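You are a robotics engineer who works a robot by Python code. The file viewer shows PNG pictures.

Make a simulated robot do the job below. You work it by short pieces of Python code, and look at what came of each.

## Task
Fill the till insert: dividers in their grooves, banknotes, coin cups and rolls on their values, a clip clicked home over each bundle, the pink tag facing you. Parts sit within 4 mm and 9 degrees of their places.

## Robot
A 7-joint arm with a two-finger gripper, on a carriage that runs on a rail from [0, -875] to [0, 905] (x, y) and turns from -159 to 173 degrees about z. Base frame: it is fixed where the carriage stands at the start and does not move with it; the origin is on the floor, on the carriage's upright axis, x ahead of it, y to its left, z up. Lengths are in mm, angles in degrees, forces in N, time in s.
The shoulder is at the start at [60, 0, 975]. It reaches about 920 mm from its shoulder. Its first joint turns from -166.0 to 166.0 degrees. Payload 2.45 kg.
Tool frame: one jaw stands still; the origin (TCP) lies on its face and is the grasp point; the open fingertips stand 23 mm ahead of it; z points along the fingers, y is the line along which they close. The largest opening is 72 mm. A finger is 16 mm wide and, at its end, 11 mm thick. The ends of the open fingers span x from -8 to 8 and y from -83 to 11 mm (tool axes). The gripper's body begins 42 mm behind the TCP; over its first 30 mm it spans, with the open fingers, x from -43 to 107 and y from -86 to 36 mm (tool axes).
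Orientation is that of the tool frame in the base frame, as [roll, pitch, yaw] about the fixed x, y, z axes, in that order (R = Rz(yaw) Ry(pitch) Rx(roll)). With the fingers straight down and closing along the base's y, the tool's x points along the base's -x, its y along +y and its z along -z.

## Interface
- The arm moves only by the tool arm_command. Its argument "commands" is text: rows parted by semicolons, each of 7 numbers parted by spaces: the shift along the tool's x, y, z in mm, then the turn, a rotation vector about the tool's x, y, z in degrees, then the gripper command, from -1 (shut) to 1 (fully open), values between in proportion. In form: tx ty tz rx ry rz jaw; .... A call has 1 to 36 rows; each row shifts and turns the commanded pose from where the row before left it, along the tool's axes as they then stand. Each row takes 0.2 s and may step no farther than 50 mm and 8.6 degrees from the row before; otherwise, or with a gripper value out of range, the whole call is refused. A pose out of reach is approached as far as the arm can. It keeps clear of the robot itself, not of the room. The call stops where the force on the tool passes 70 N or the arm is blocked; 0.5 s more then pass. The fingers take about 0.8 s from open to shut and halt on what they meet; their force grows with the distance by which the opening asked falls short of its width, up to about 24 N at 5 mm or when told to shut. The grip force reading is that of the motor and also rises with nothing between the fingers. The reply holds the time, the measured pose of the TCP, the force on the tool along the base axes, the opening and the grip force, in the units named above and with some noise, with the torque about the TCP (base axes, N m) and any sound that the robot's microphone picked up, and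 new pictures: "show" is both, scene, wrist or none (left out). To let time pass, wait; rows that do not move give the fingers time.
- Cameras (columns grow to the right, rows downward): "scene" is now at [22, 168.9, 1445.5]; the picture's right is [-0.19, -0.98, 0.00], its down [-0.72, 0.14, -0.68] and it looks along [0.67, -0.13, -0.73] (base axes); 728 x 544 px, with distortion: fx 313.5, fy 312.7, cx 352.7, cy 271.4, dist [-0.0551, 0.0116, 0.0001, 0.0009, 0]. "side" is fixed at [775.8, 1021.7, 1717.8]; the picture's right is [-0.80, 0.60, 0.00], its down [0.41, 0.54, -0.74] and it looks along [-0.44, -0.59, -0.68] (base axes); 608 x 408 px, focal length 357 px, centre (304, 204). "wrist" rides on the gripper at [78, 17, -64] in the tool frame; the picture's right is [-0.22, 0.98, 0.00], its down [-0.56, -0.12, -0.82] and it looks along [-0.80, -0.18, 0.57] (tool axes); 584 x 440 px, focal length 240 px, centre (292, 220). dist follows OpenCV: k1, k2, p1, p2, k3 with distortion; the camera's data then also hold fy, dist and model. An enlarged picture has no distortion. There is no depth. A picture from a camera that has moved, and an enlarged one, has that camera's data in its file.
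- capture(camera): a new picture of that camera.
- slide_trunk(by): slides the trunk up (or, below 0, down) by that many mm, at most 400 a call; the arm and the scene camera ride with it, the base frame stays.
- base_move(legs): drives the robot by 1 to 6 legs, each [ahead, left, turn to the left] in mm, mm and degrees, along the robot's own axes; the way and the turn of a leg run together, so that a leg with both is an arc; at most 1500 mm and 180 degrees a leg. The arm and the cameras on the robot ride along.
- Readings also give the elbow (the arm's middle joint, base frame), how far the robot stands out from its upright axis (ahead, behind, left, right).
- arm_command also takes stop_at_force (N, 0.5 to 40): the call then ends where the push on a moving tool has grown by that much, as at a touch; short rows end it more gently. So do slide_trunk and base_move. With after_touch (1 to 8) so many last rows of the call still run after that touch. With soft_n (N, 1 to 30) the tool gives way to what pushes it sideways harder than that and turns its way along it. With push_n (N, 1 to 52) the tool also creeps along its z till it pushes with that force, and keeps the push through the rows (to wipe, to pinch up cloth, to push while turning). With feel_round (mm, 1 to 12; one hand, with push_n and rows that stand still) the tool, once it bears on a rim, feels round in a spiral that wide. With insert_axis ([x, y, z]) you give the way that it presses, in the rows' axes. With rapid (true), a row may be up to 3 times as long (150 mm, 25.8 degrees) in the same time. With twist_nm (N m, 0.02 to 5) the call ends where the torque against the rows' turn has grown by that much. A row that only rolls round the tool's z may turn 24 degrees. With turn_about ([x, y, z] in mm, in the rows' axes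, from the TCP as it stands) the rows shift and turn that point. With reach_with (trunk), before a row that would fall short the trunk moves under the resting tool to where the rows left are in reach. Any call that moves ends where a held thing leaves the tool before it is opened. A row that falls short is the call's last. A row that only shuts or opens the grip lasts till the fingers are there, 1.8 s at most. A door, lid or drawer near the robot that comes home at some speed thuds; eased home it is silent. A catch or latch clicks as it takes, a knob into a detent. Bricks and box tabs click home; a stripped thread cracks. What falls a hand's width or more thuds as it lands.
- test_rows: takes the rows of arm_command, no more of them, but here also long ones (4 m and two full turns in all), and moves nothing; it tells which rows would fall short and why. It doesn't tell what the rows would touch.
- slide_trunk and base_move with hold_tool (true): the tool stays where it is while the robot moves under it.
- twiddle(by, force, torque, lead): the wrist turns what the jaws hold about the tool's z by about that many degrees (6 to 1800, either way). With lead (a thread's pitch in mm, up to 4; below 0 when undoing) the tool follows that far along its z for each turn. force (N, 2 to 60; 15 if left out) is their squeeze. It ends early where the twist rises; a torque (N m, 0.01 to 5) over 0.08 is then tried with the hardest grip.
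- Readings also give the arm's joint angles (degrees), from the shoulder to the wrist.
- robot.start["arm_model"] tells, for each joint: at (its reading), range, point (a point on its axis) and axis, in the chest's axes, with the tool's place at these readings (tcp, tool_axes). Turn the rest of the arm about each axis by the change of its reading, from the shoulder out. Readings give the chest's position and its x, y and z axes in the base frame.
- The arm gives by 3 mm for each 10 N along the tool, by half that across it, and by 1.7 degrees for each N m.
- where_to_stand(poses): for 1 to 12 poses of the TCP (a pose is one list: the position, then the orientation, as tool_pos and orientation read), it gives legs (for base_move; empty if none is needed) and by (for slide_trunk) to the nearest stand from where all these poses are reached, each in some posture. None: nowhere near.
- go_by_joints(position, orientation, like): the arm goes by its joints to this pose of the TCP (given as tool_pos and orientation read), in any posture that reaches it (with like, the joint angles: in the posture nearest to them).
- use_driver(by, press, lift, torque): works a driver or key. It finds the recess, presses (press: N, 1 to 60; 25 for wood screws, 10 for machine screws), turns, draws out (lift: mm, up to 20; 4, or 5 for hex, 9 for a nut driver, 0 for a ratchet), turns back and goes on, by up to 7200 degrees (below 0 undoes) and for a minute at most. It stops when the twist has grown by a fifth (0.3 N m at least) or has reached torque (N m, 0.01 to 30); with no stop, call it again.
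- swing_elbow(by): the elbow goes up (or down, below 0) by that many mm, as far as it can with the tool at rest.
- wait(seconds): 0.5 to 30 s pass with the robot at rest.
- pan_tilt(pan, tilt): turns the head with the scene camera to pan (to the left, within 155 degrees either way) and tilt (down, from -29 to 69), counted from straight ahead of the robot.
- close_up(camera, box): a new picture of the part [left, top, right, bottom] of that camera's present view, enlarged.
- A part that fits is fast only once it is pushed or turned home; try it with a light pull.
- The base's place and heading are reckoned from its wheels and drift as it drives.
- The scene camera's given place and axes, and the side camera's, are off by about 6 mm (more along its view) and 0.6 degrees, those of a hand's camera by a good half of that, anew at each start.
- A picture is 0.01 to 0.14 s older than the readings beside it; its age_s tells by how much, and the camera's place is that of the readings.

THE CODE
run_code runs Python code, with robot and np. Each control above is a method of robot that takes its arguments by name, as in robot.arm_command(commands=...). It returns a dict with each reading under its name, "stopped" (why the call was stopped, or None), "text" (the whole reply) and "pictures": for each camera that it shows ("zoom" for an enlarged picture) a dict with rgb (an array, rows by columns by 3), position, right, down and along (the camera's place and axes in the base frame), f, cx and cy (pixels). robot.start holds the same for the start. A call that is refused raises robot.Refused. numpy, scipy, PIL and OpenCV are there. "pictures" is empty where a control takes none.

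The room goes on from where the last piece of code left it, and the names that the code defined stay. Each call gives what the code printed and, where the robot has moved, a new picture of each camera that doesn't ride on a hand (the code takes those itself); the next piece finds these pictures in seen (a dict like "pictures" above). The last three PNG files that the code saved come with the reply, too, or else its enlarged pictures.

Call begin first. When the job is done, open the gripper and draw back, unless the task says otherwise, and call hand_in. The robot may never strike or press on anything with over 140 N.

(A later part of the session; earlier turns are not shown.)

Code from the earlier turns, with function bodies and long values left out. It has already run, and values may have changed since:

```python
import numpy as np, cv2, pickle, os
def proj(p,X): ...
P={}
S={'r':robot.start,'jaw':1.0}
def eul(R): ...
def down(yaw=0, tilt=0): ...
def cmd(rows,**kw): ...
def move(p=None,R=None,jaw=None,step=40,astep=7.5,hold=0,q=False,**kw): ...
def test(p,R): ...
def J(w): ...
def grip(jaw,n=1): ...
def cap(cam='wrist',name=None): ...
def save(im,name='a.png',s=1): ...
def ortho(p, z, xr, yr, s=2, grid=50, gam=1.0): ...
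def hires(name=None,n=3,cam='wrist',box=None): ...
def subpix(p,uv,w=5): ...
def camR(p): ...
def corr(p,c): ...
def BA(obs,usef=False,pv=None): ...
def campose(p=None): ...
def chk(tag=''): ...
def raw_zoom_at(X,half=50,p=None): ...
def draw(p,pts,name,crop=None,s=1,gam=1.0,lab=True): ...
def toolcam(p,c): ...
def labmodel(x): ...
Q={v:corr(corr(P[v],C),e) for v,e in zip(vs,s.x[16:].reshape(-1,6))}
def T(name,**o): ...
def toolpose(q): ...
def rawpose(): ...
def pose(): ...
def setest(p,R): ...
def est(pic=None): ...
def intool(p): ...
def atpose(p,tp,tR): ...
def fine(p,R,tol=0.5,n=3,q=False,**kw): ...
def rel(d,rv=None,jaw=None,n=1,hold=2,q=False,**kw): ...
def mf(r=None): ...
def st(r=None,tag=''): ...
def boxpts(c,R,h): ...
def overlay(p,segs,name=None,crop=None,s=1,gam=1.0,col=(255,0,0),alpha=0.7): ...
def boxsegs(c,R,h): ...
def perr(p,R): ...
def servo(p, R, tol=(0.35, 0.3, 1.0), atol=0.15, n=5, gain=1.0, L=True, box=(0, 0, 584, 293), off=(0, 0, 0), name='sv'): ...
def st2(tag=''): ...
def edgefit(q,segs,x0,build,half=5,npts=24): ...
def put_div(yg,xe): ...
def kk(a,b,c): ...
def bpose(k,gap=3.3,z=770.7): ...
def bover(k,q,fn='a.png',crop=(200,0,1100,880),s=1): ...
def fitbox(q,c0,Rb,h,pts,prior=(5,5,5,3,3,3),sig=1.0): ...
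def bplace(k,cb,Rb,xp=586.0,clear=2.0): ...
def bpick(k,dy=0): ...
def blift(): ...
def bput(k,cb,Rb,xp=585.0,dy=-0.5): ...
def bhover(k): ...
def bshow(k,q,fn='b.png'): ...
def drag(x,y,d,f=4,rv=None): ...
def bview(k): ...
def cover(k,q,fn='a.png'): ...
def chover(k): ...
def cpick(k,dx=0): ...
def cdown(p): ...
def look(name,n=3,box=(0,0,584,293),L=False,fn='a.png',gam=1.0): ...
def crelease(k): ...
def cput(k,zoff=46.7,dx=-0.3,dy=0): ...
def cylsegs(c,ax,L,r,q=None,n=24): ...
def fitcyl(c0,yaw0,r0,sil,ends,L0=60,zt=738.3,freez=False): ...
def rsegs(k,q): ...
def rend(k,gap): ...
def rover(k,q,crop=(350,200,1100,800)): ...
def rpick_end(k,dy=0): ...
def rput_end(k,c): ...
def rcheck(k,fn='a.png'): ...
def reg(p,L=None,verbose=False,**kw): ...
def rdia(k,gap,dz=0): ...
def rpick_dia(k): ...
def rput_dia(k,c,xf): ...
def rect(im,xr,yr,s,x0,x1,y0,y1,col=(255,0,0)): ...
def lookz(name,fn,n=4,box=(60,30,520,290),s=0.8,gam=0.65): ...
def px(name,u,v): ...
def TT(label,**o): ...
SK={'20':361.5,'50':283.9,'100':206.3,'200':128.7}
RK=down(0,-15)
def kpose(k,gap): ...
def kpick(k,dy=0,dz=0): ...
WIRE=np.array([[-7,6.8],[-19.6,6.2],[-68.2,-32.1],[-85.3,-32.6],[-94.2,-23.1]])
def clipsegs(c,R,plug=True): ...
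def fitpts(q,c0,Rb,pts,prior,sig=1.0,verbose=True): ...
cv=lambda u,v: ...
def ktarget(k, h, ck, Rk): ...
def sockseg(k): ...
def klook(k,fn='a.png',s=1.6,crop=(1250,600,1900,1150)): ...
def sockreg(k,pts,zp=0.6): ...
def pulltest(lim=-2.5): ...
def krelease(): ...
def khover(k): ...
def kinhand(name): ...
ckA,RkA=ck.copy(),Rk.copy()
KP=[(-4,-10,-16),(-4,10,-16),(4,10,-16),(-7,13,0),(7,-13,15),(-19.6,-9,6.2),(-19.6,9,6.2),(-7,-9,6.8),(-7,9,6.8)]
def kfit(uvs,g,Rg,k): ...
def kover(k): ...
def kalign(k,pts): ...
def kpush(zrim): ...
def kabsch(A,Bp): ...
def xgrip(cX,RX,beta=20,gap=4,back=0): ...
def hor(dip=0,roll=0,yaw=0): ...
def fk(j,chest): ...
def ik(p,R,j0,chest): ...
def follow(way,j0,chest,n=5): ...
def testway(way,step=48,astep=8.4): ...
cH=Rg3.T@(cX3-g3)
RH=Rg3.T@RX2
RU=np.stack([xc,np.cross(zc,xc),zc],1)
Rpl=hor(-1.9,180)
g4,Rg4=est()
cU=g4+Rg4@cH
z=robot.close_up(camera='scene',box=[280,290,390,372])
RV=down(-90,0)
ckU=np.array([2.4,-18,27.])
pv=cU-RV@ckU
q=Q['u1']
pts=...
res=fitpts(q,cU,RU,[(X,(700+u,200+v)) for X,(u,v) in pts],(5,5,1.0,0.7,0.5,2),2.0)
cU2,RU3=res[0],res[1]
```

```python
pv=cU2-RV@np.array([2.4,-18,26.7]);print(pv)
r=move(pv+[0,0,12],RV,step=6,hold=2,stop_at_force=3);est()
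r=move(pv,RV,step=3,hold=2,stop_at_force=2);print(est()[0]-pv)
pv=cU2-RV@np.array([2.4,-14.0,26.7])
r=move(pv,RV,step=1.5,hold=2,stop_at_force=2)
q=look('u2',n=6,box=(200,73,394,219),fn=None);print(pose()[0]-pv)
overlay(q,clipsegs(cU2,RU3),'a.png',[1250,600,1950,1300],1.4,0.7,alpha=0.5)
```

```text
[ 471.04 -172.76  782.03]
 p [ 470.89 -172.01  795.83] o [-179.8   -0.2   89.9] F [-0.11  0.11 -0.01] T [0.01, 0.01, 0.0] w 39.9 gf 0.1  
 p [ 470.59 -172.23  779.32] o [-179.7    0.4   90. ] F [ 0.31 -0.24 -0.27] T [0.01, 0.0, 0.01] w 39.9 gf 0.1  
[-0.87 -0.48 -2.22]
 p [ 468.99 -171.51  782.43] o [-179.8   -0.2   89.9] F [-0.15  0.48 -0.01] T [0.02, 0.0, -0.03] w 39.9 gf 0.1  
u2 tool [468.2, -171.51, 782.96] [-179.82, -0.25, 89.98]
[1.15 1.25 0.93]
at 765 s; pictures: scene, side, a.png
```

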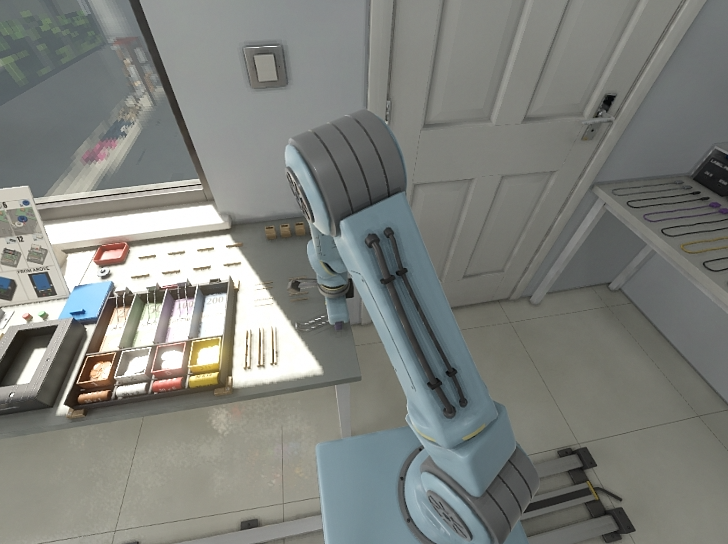

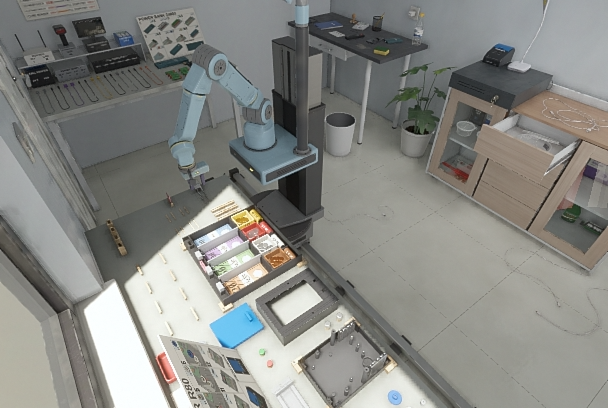

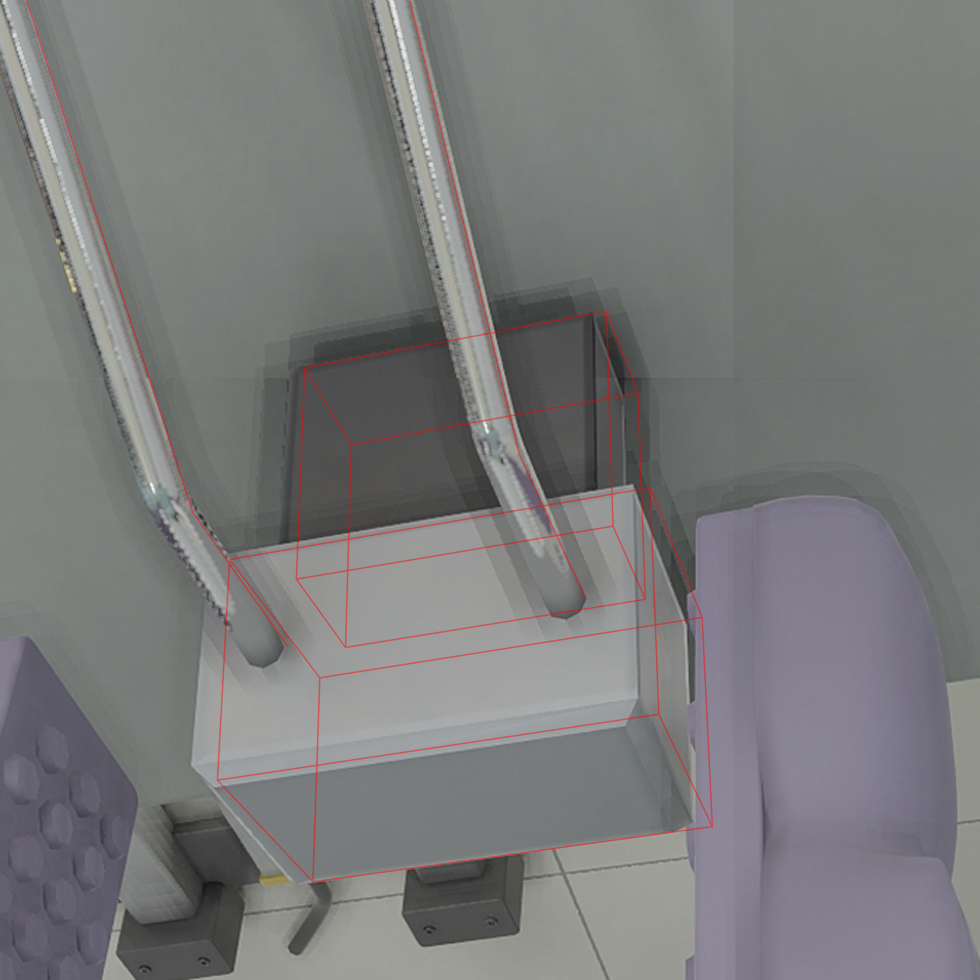

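```python
cU2=cU2+[-1.2,0,0]
pv=cU2-RV@np.array([2.4,-13.4,26.7])
r=move(pv,RV,step=1.5,hold=3,stop_at_force=2);print(est()[0]-pv)
grip(J(24));grip(-1,2);g5,Rg5=est()
r=rel([0,0,8],n=4,hold=2,stop_at_force=8)
r=rel([0,0,60],n=6,hold=2,stop_at_force=8)
c5=Rg5.T@(cU2-g5);R5=Rg5.T@RU3;print(c5,R5,RkA)
q=look('u3',fn=None,n=6,box=(200,73,297,219));qt=intool(P['u3'])
c5[1]=-12.45
overlay(qt,clipsegs(c5,RkA),'a.png',[1250,600,1780,1300],1.4,0.65,alpha=0.5)
```

```text
p [ 465.3  -172.52  783.22] o [179.9   0.2  90.3] F [ 0.11 -0.01  0.  ] T [0.0, 0.02, 0.02] w 39.9 gf 0.1  
[-0.1  -0.24  0.19]
 p [ 464.4  -173.42  783.32] o [179.9   0.2  90.3] F [-0.13  0.19  0.19] T [-0.03, 0.0, -0.01] w 25.8 gf 6.8  
 p [ 464.4  -173.42  783.22] o [179.9   0.2  90.3] F [ 0.05 -0.02 -0.1 ] T [-0.04, -0.02, -0.02] w 24.8 gf 23.2  
 p [ 464.7  -172.52  788.82] o [179.9   0.2  90.3] F [-0.06 -0.37 -0.11] T [0.02, 0.03, 0.04] w 24.8 gf 22.7  
 p [ 464.5  -170.42  848.82] o [179.8   0.2  90.3] F [ 0.24 -0.23 -0.24] T [0.0, 0.01, 0.01] w 24.8 gf 23.2  
[  3.08 -12.72  27.49] [[-0.97 -0.01 -0.23]
 [-0.01  1.   -0.  ]
 [ 0.23 -0.   -0.97]] [[-0.97  0.   -0.24]
 [ 0.    1.    0.  ]
 [ 0.24 -0.   -0.97]]
u3 tool [464.21, -171.42, 849.0] [179.89, 0.11, 90.21]
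at 772 s; pictures: scene, side, a.png
```

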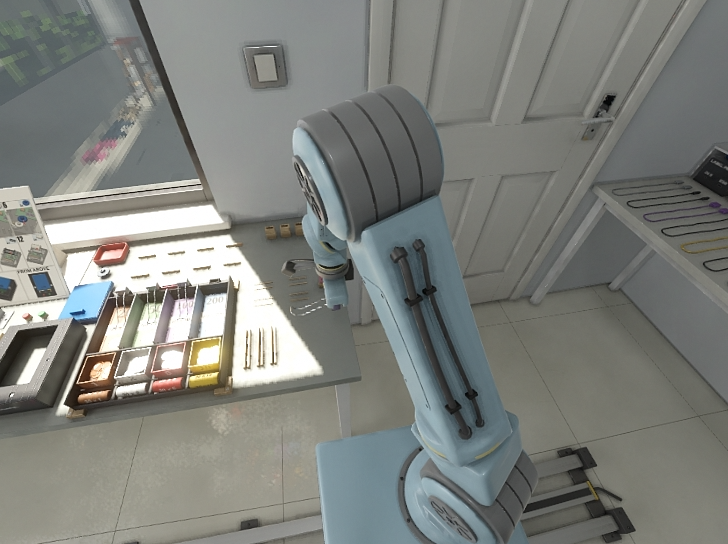

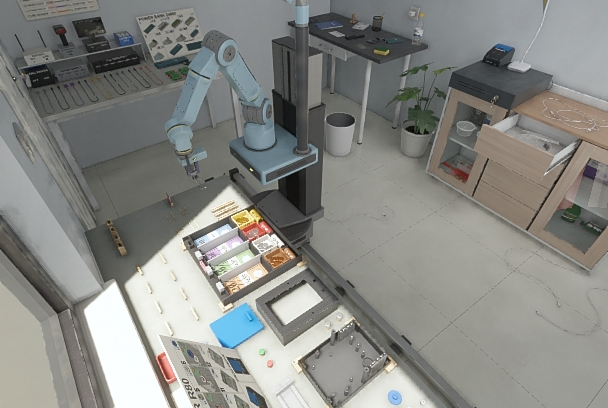

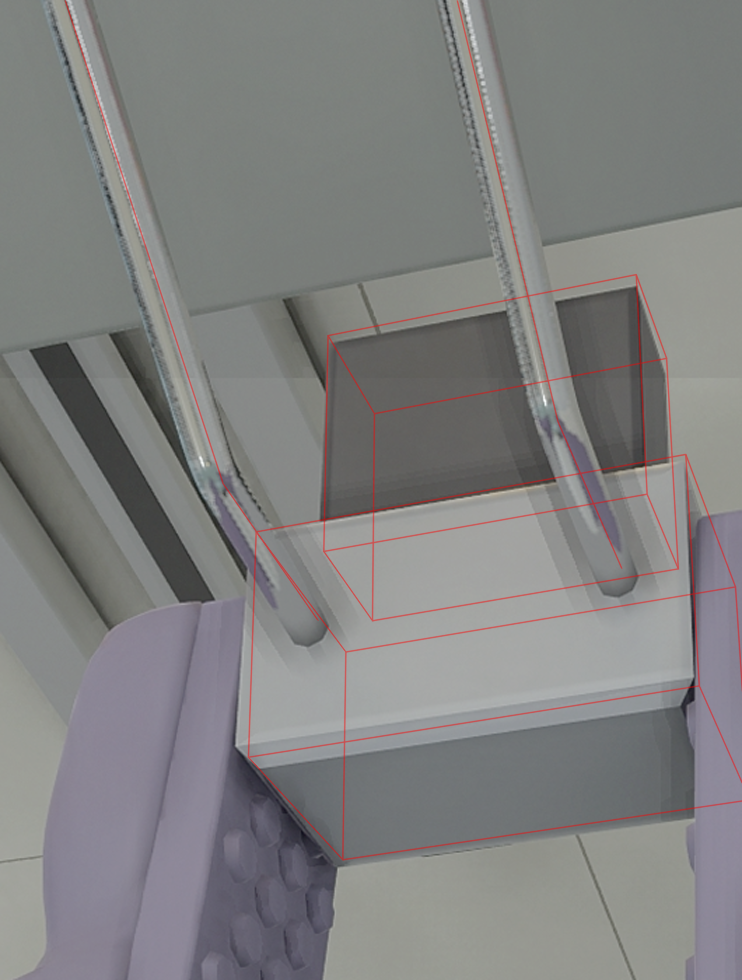

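```python
uvs=[(329,343),(636,287),(666,372),(683,459),(338,868),(212,480),(553,420),(308,630),(619,582)]
ck,Rk=fitpts(qt,c5,RkA,[(X,cv(*uv)) for X,uv in zip(KP,uvs)],(1.2,0.15,1.2,0.4,0.5,0.4),2.0)
print(ck,eul(Rk.T),eul(RK))
move([465,-150,930],RV,step=20,q=True)
r=robot.base_move(legs=[[0,250,0]],hold_tool=True);S['r']=r;print(r['text'])
print(test([640,-30,900],RK))
move([640,-30,920],RK,step=25,astep=6,hold=1)
```

```text
fit [3.46, -12.48, 26.34] [-0.21, -1.45, 0.02] res [-1.6, 1.2, 0.2, -1.8, 0.7, -1.0, 0.3, 1.3, -2.1, 1.4, 2.1, 2.1, -0.4, 0.8, 2.3, -3.3, -1.0, -5.6]
[  3.46 -12.48  26.34] [-179.8    12.22  179.96] [180.  15. 180.]
time_s: 779.1
tool_pos: [466.0, -156.7, 931.1]
orientation: [180.0, 0.1, 89.7]
contact_force: [-0.2, -0.3, -1.1]
ft_torque: [0.02, -0.01, 0.0]
gripper_width: 24.8
gripper_force: 22.9
joint angles: [-11.5, 19.4, -30.5, 116.8, -1.4, 54.8, 49.1]
elbow: [225.0, -44.2, 1305.3]
trunk travel left (down, up): [-418.0, 172.0]
robot x, y, heading: [-0.3, -60.1, -0.1]
stands out: [529.0, 228.0, 1174.0, 1027.0]
chest position: [0.3, -58.3, 934.1]
chest axes: [[1.0, -0.0024, -0.0001], [0.0024, 1.0, 0.0], [0.0001, 0.0, 1.0]]
head pan, tilt: [-10.8, 47.2]
every row is in reach
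 p [639.28 -31.2  920.59] o [180.   15.  179.8] F [0.3 0.5 0.1] T [0.01, -0.01, 0.03] w 24.8 gf 22.9
at 783 s; pictures: scene, side
```

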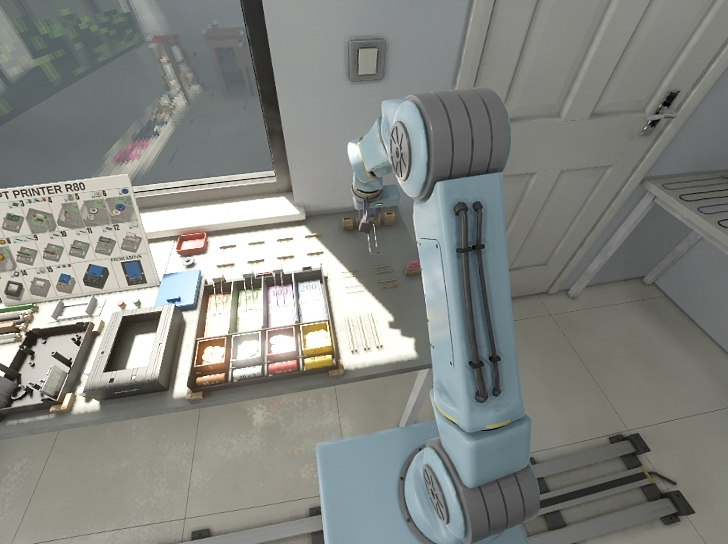

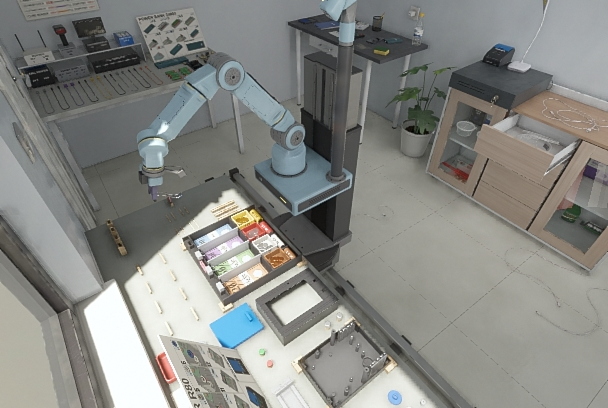

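```python
q=look('u4',fn=None,n=6,box=(103,0,297,219));qt=intool(P['u4'])
im=overlay(qt,clipsegs(ck,Rk),None,[700,0,1780,1300],0.8,0.65,alpha=0.6)
im2=overlay(qt,clipsegs(c5,RkA),None,[700,0,1780,1300],0.8,0.65,alpha=0.6)
save(np.hstack([im,im2]),'a.png')
print(proj(qt,np.array([ck+Rk@[x,9,z] for x,z in WIRE])),proj(qt,np.array([c5+RkA@[x,9,z] for x,z in WIRE])))
```

```text
u4 tool [638.54, -30.62, 920.49] [179.91, 14.99, 179.79]
[[ 1691.16  1010.08]
 [ 1644.62   900.84]
 [ 1352.61  -353.69]
 [ 1145.75  -989.65]
 [  933.24 -1427.26]] [[ 1694.18  1006.09]
 [ 1648.55   901.12]
 [ 1349.16  -351.76]
 [ 1138.52  -988.78]
 [  927.01 -1414.28]]
at 783 s; pictures: a.png
```

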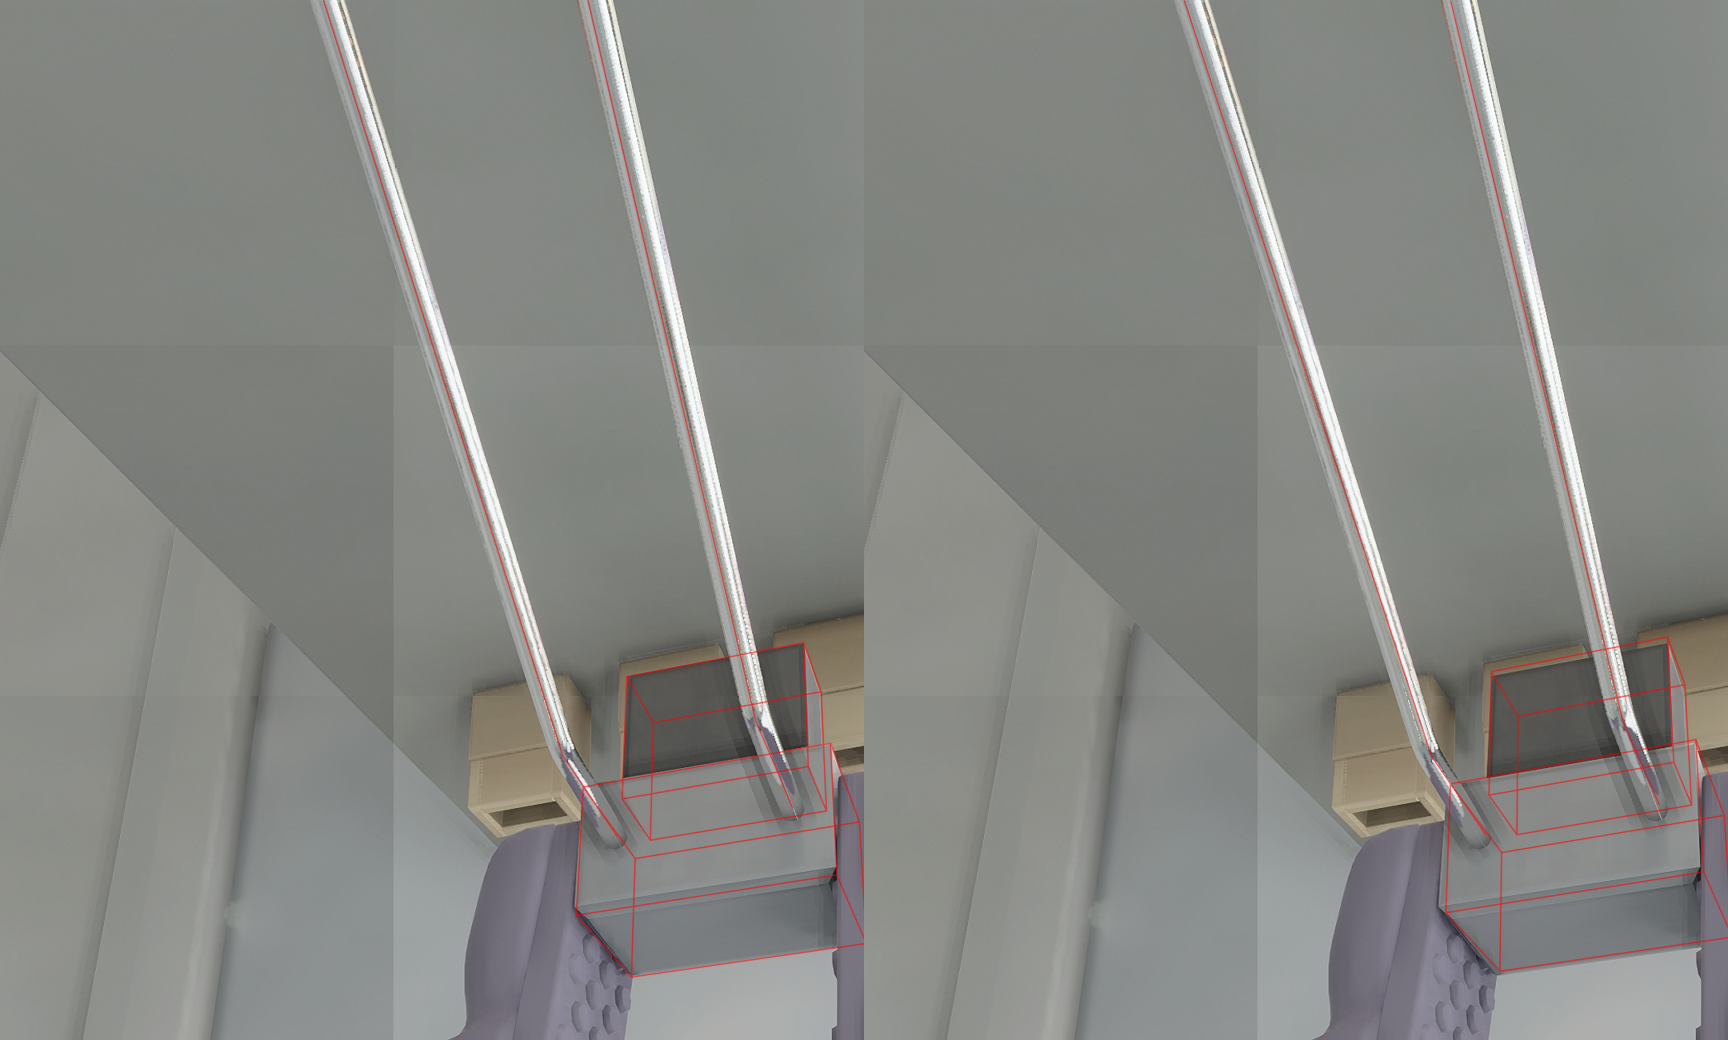

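```python
ck,Rk=fitpts(qt,c5,down(0,-13.1).T,[(X,cv(*uv)) for X,uv in zip(KP,uvs)],(1.2,0.15,1.2,0.3,0.25,0.3),2.0)
print(eul(Rk.T),SK)
k=[kk for kk in SK if str(kk)=='200'][0]
q=kover(k)
```

```text
fit [3.47, -12.49, 26.36] [-0.18, -0.63, -0.01] res [-2.0, 0.6, -0.0, -2.4, 0.4, -1.8, 0.3, 1.5, -1.9, 1.2, 2.3, 3.0, -0.1, 1.8, 2.4, -3.0, -0.8, -5.3]
[-179.82   12.47  179.99] {'20': 361.5, '50': 283.9, '100': 206.3, '200': 128.7}
[605.26 141.27 829.05]
 p [604.88 140.49 828.6 ] o [-179.8   12.5  179.8] F [ 0.15  0.   -0.4 ] T [-0.03, 0.03, 0.01] w 24.8 gf 22.7  
kk tool [605.13, 141.31, 828.69] [-179.74, 12.41, 179.9]
at 790 s; pictures: scene, side, a.png
```

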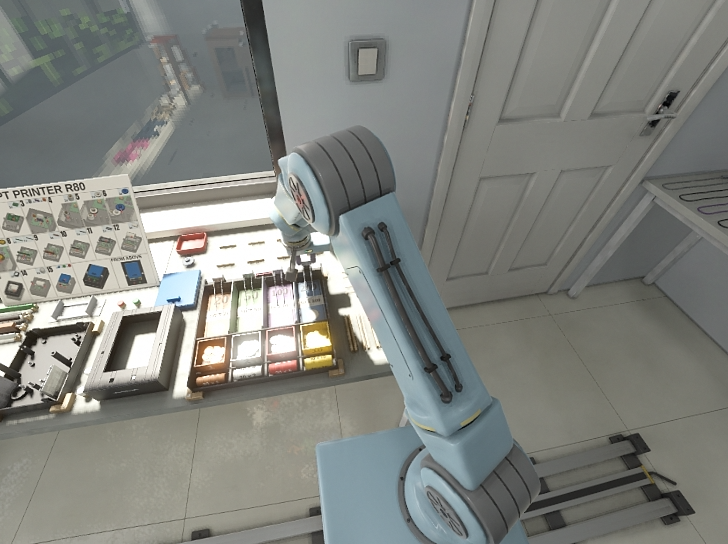

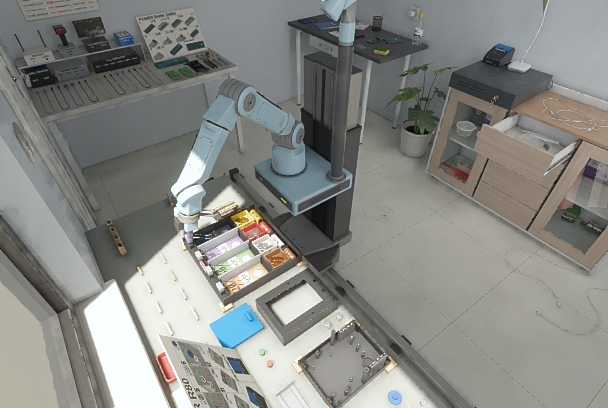

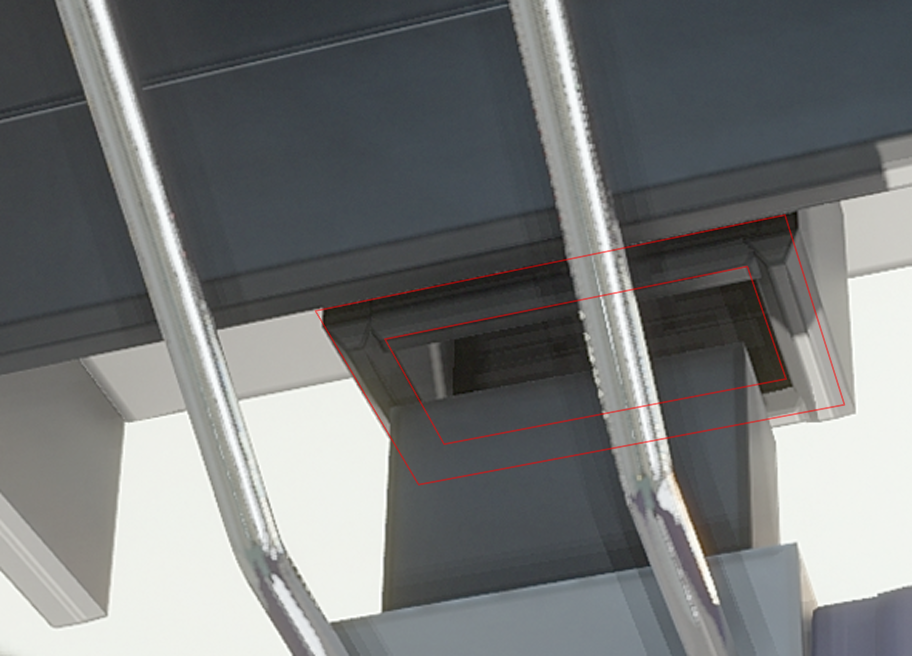

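```python
r=kalign(k,[(323,310),(796,213),(855,412)])
```

```text
fit [607.47, 129.36, 781.78] [0.0, -0.0, -0.0] res [0.3, 0.4, -0.1, 0.8, -0.3, -4.4]
plug tip rel. socket [-0.12, -0.68, 4.47] angles [-0.08, 0.05, -0.11]
 p [604.78 143.29 827.9 ] o [-179.7   12.5 -179.7] F [-0.3   0.21 -0.12] T [0.03, 0.05, 0.01] w 24.8 gf 23.3  
 p [604.39 141.99 819.6 ] o [-179.8   12.6 -179.7] F [0.04 2.25 0.54] T [0.07, -0.02, 0.0] w 24.8 gf 23.7  
kk tool [604.22, 141.22, 819.69] [-179.91, 12.52, -179.68]
at 793 s; pictures: scene, side, a.png
```

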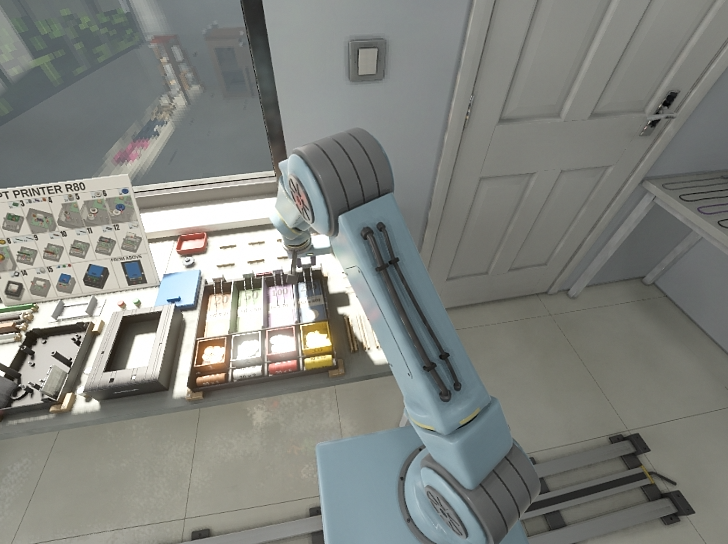

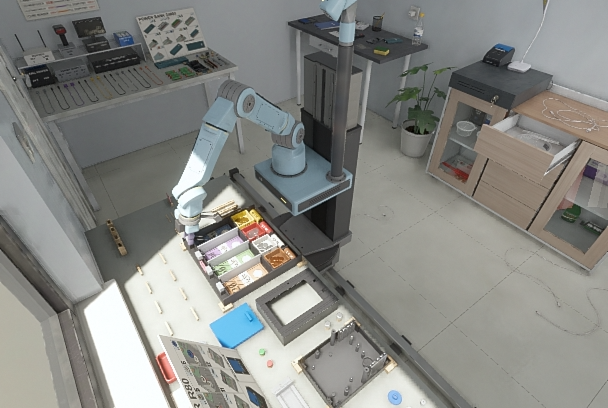

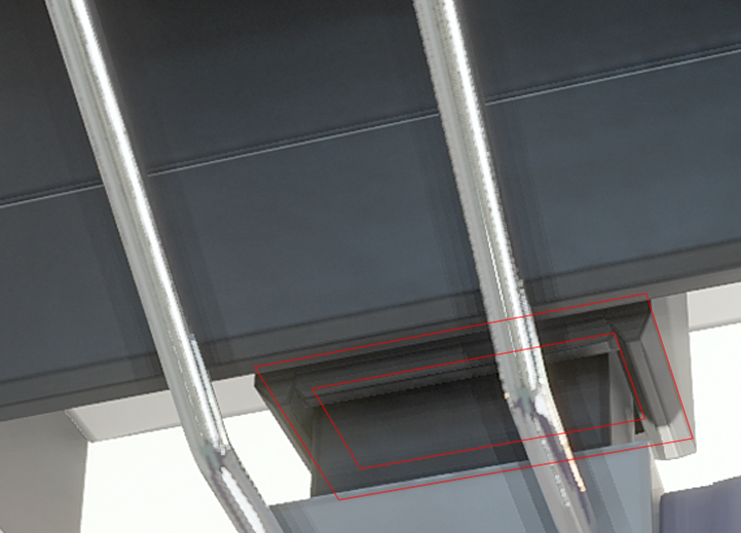

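```python
print(kpush(825.0))
```

```text
p [605.18 142.78 816.1 ] o [-179.6   12.5 -179.6] F [-0.03  0.81  0.22] T [0.03, 0.01, -0.01] w 24.8 gf 23.0  
 p [605.17 142.59 813.5 ] o [-179.7   12.3 -179.7] F [0.66 0.18 2.34] T [0.02, 0.18, 0.0] w 24.8 gf 22.9  
 p [605.07 142.09 813.9 ] o [-179.7   12.2 -179.7] F [0.95 0.09 2.62] T [0.0, 0.17, -0.04] w 24.8 gf 22.9  
 p [605.48 141.09 810.9 ] o [-179.8   12.3 -179.9] F [ 1.61 -0.71  4.82] T [0.03, 0.19, -0.02] w 24.8 gf 22.6  ['heard: snap']
 p [605.48 141.09 810.9 ] o [-179.8   12.3 -179.9] F [ 0.24 -0.69  7.19] T [0.02, 0.17, 0.02] w 24.8 gf 22.8  
True
at 799 s; pictures: scene, side
```

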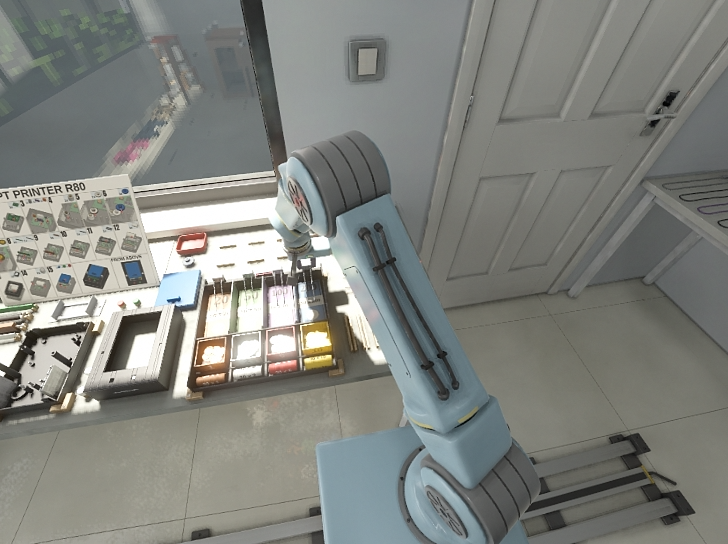

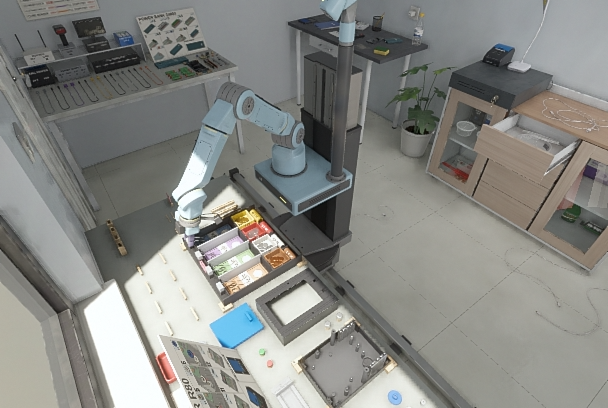

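```python
ok=pulltest();print(ok)
if ok:
    krelease()
    q=look('k4',n=3,box=(146,0,584,293),gam=0.7)
```

```text
p [605.48 141.09 810.9 ] o [-179.8   12.4 -179.9] F [ 0.6  -0.2   2.44] T [0.1, 0.07, 0.02] w 24.8 gf 22.8  
 p [605.48 141.09 810.9 ] o [-179.8   12.4 -179.9] F [ 0.75 -0.17 -1.79] T [0.11, 0.03, -0.04] w 24.8 gf 23.0  
 p [605.48 141.09 810.9 ] o [-179.8   12.4 -179.9] F [-0.43 -0.26 -2.96] T [0.04, 0.07, 0.0] w 24.8 gf 22.5  
 p [605.48 141.09 810.9 ] o [-179.8   12.4 -179.9] F [-0.41  0.02 -3.01] T [0.1, 0.05, -0.04] w 24.8 gf 23.5  
True
 p [605.39 141.09 810.9 ] o [-179.8   12.6 -179.8] F [-0.11 -0.63  0.13] T [0.03, 0.2, -0.04] w 24.8 gf 23.6  
 p [605.69 142.9  810.6 ] o [-179.9   12.6 -179.8] F [-0.03  0.15  1.07] T [0.0, 0.02, -0.01] w 31.9 gf 0.3  
k4 tool [600.46, 144.68, 866.15] [179.91, 12.63, -179.91]
at 806 s; pictures: scene, side, a.png
```

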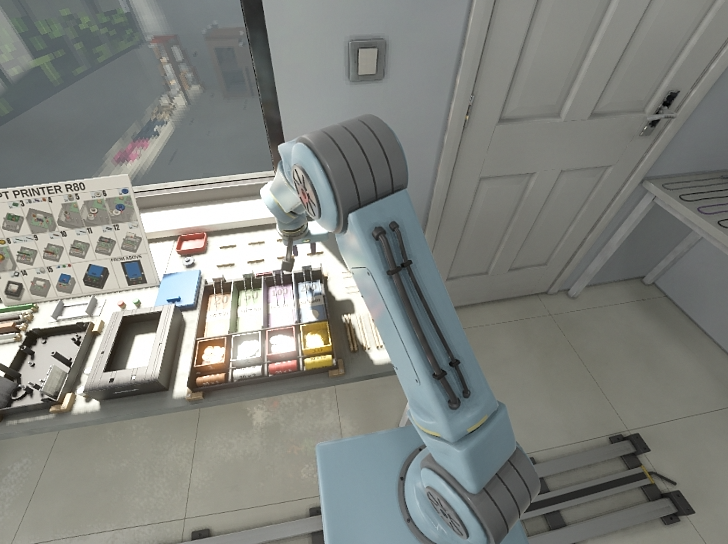

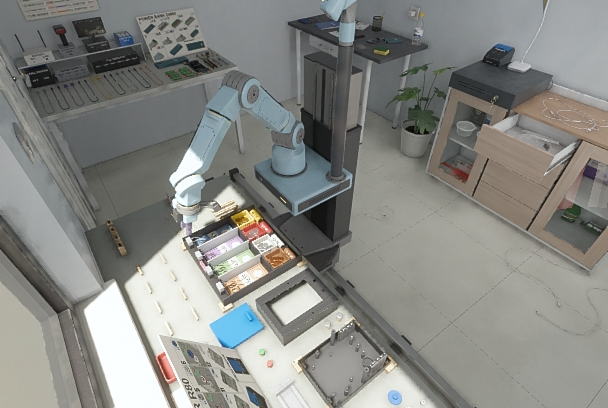

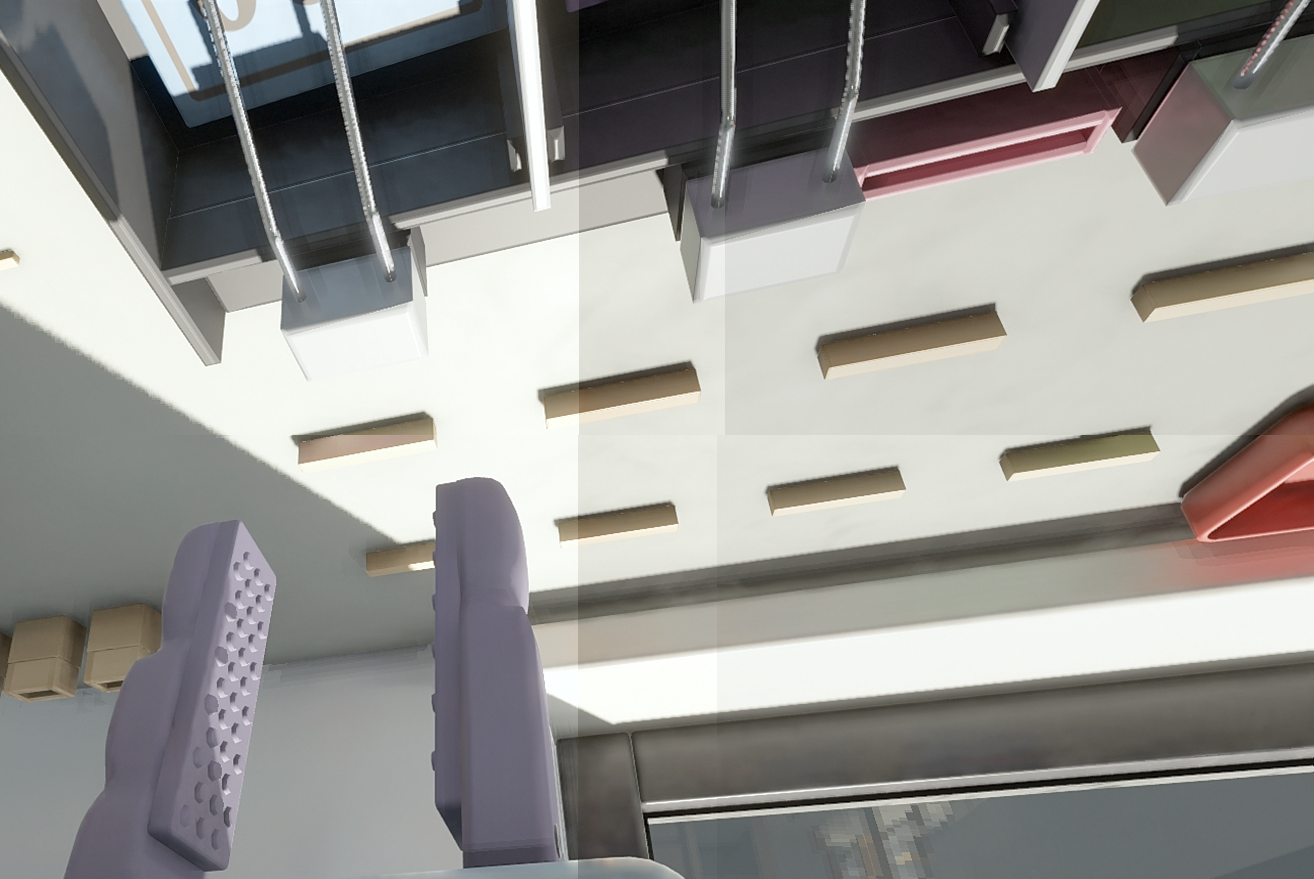

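```python
RT=down(-90,15)
print(test([614,240,880],RT))
move([600,150,900],step=25,q=True)
move([614,235,890],RT,jaw=J(14),step=25,astep=6,q=True)
move([614,238,845],RT,step=10,hold=2,stop_at_force=3)
q=look('s1',n=6,box=(200,30,394,219),fn=None)
def slotseg(c,hx=1.6,hy=18.75,ox=4.3,oy=21.35):
    sg=[]
    for a,b in((hx,hy),(ox,oy)):
        pts=[np.array(c)+[sx*a,sy*b,0] for sx,sy in((-1,-1),(-1,1),(1,1),(1,-1),(-1,-1))];sg+=list(zip(pts[:-1],pts[1:]))
    return sg
SL=np.array([612,245.3,781.])
print(proj(q,np.array([SL])))
overlay(q,slotseg(SL),'a.png',[1300,300,2200,1200],1.1,0.7,alpha=0.4,col=(0,255,0))
```

```text
every row is in reach
 p [613.32 237.89 846.  ] o [179.5 -14.9  90. ] F [ 0.37 -0.23 -0.16] T [-0.02, 0.0, 0.03] w 14.1 gf 0.2  
s1 tool [613.16, 237.0, 845.78] [179.56, -15.04, 90.05]
[[1762.05  819.63]]
at 813 s; pictures: scene, side, a.png
```

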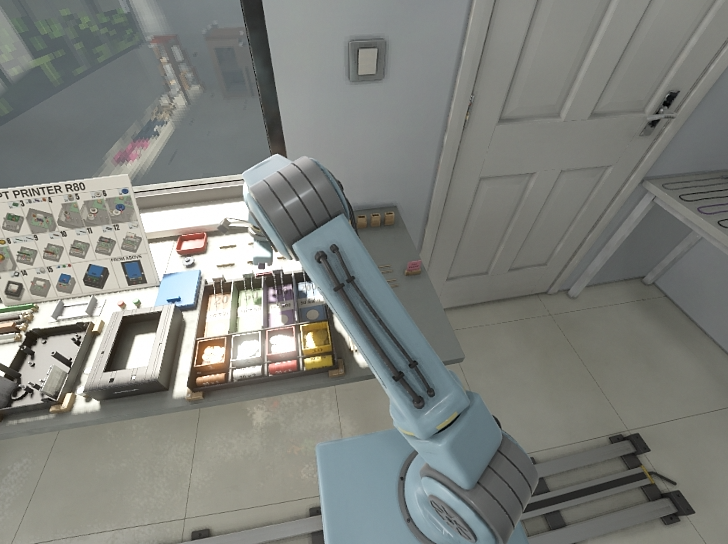

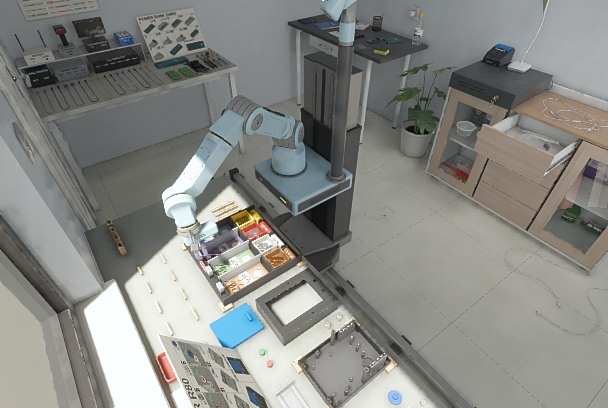

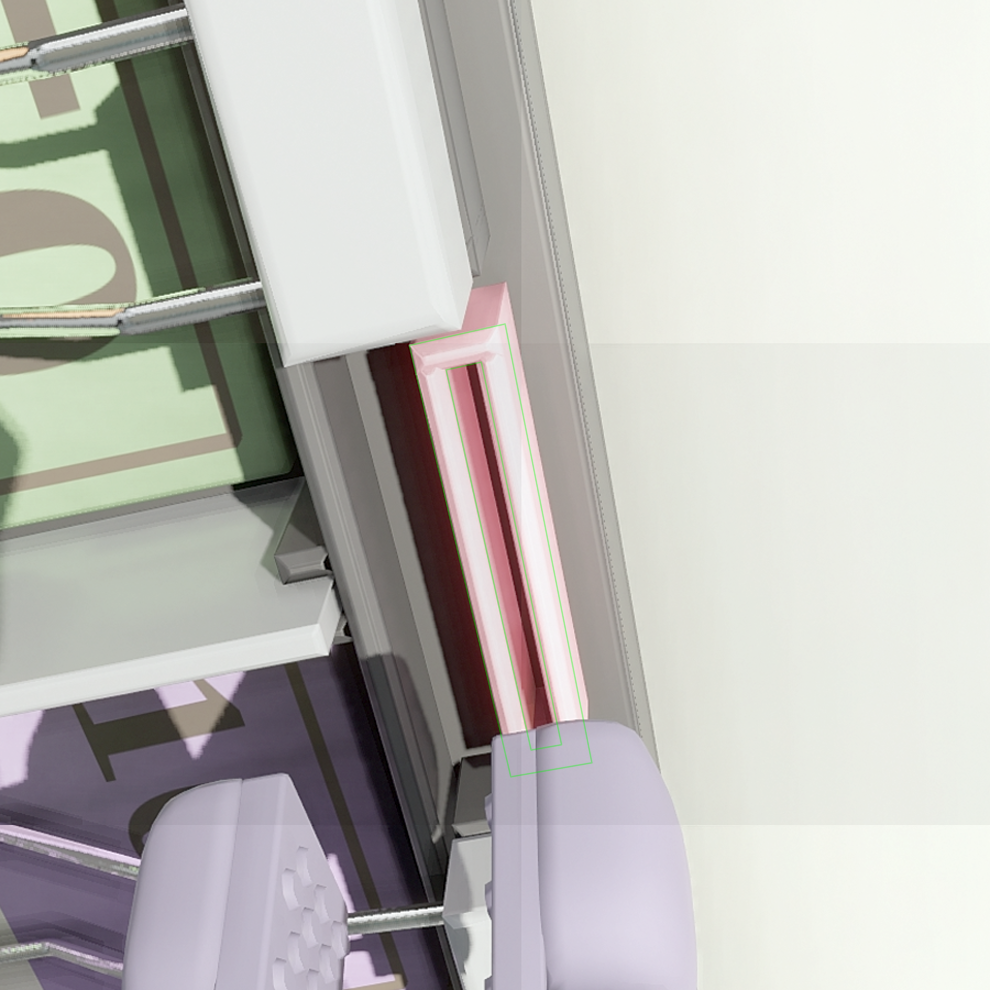

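```python
rel([0,0,45],n=2,q=True)
print(test([590,-170,890],RT))
move([600,-172,890],RT,step=30,q=True)
move([600,-180,845],RT,step=10,hold=2,stop_at_force=3)
q=look('t1',n=6,box=(200,30,394,219),fn=None)
TG=np.array([577,-162.2,787.5])
def tagseg(top,R=np.eye(3),h=47,w=17.7,t=1.3): return boxsegs(np.array(top)+R@[0,0,-h/2],R,[t,w,h/2])
overlay(q,tagseg(TG),'a.png',[1200,300,2100,1200],1.1,0.7,alpha=0.4,col=(0,255,0))
move([583,-170,842],RT,step=10,hold=2,stop_at_force=3)
q=look('t2',n=6,box=(200,30,394,219),fn=None)
overlay(q,tagseg(TG),'b.png',[1200,300,2100,1200],1.1,0.7,alpha=0.4,col=(0,255,0))
```

```text
every row is in reach
 p [ 600.5 -181.4  842.5] o [179.9 -15.1  90. ] F [0.13 0.2  0.31] T [0.01, 0.02, 0.01] w 14.1 gf 0.0  
t1 tool [599.96, -182.4, 842.79] [179.94, -15.1, 90.12]
 p [ 583.9  -169.02  842.89] o [-179.9  -14.5   90. ] F [-0.32 -0.02 -0.39] T [0.0, -0.04, -0.01] w 14.1 gf 0.1  
t2 tool [583.5, -169.15, 843.34] [-180.0, -14.66, 89.94]
at 821 s; pictures: scene, side, a.png, b.png
```

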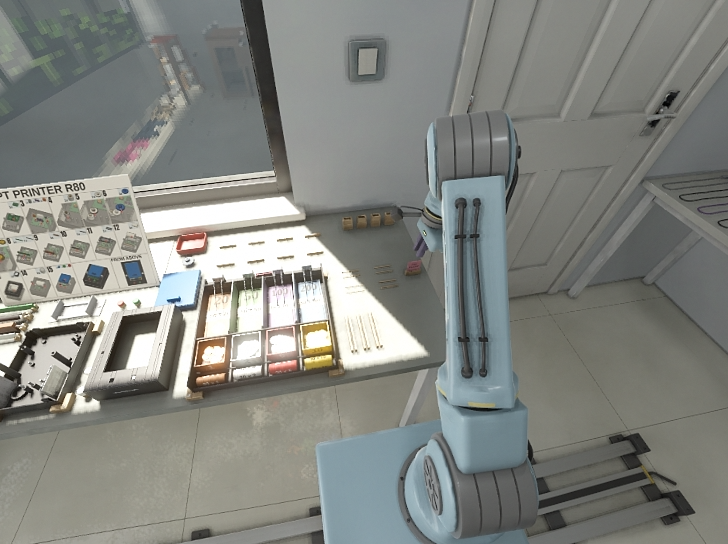

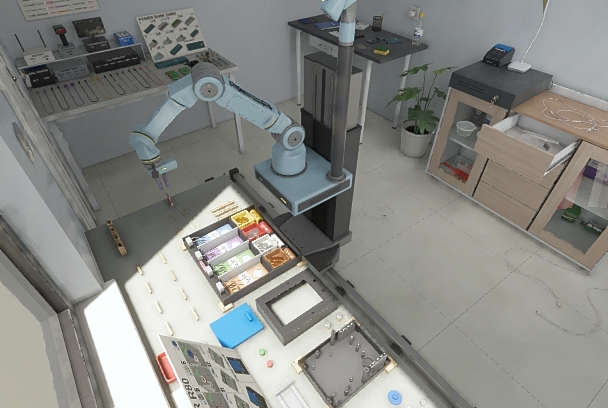

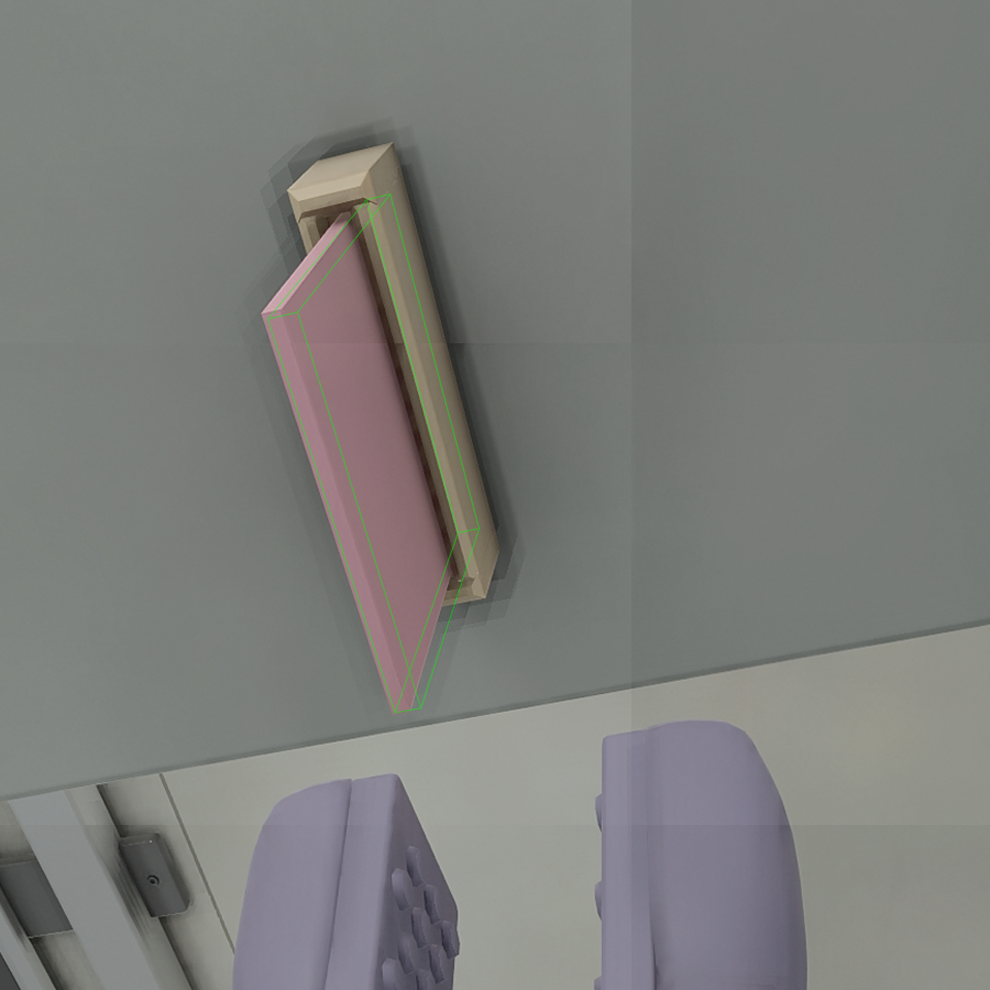

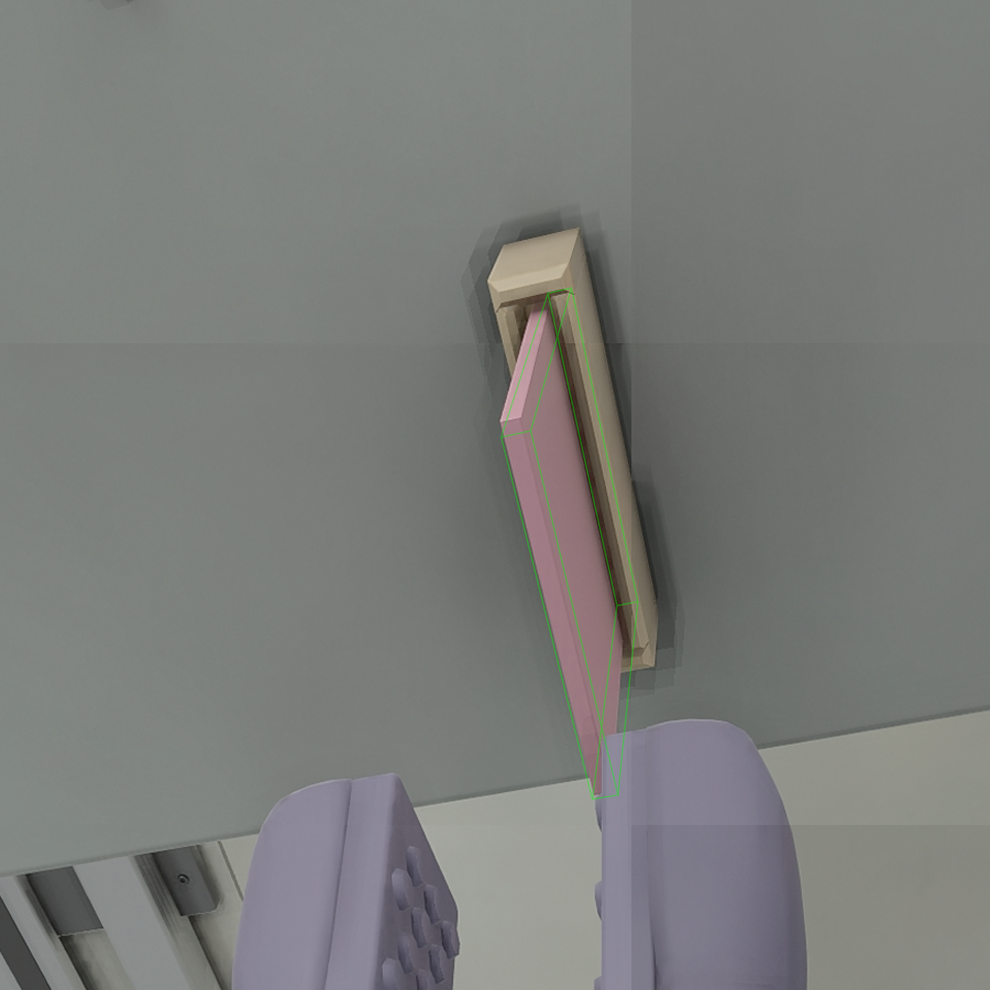

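```python
TG=np.array([576.6,-161.7,787.5])
pt=np.array([577.6+5,-166.3,798.])
r=move(pt+[0,0,18],RT,step=8,hold=2,stop_at_force=2);est()
r=move(pt,RT,step=3,hold=2,stop_at_force=2);print(est()[0]-pt)
pt=np.array([577.6+0.9,-166.3,798.])
r=move(pt,RT,step=1.5,hold=3,stop_at_force=2)
q=look('t3',n=6,box=(200,30,394,219),fn=None)
overlay(q,tagseg(TG,w=18,t=1),'a.png',[1300,300,2200,1250],1.1,0.7,alpha=0.4,col=(0,255,0))
```

```text
p [ 581.6 -165.6  814.1] o [-179.9  -15.1   90. ] F [-0.16 -0.1   0.06] T [0.01, 0.0, 0.05] w 14.1 gf 0.2  
 p [ 582.4 -164.   798.1] o [-179.9  -15.2   90. ] F [-0.21 -0.06 -0.03] T [-0.01, -0.02, 0.02] w 14.1 gf 0.0  
[-0.11  0.84  0.22]
 p [ 579.19 -166.21  796.79] o [-179.6  -14.9   89.9] F [ 0.31  0.19 -0.08] T [-0.02, -0.02, -0.01] w 14.1 gf 0.1  
t3 tool [578.64, -166.2, 797.92] [-179.61, -15.04, 89.81]
at 826 s; pictures: scene, side, a.png
```

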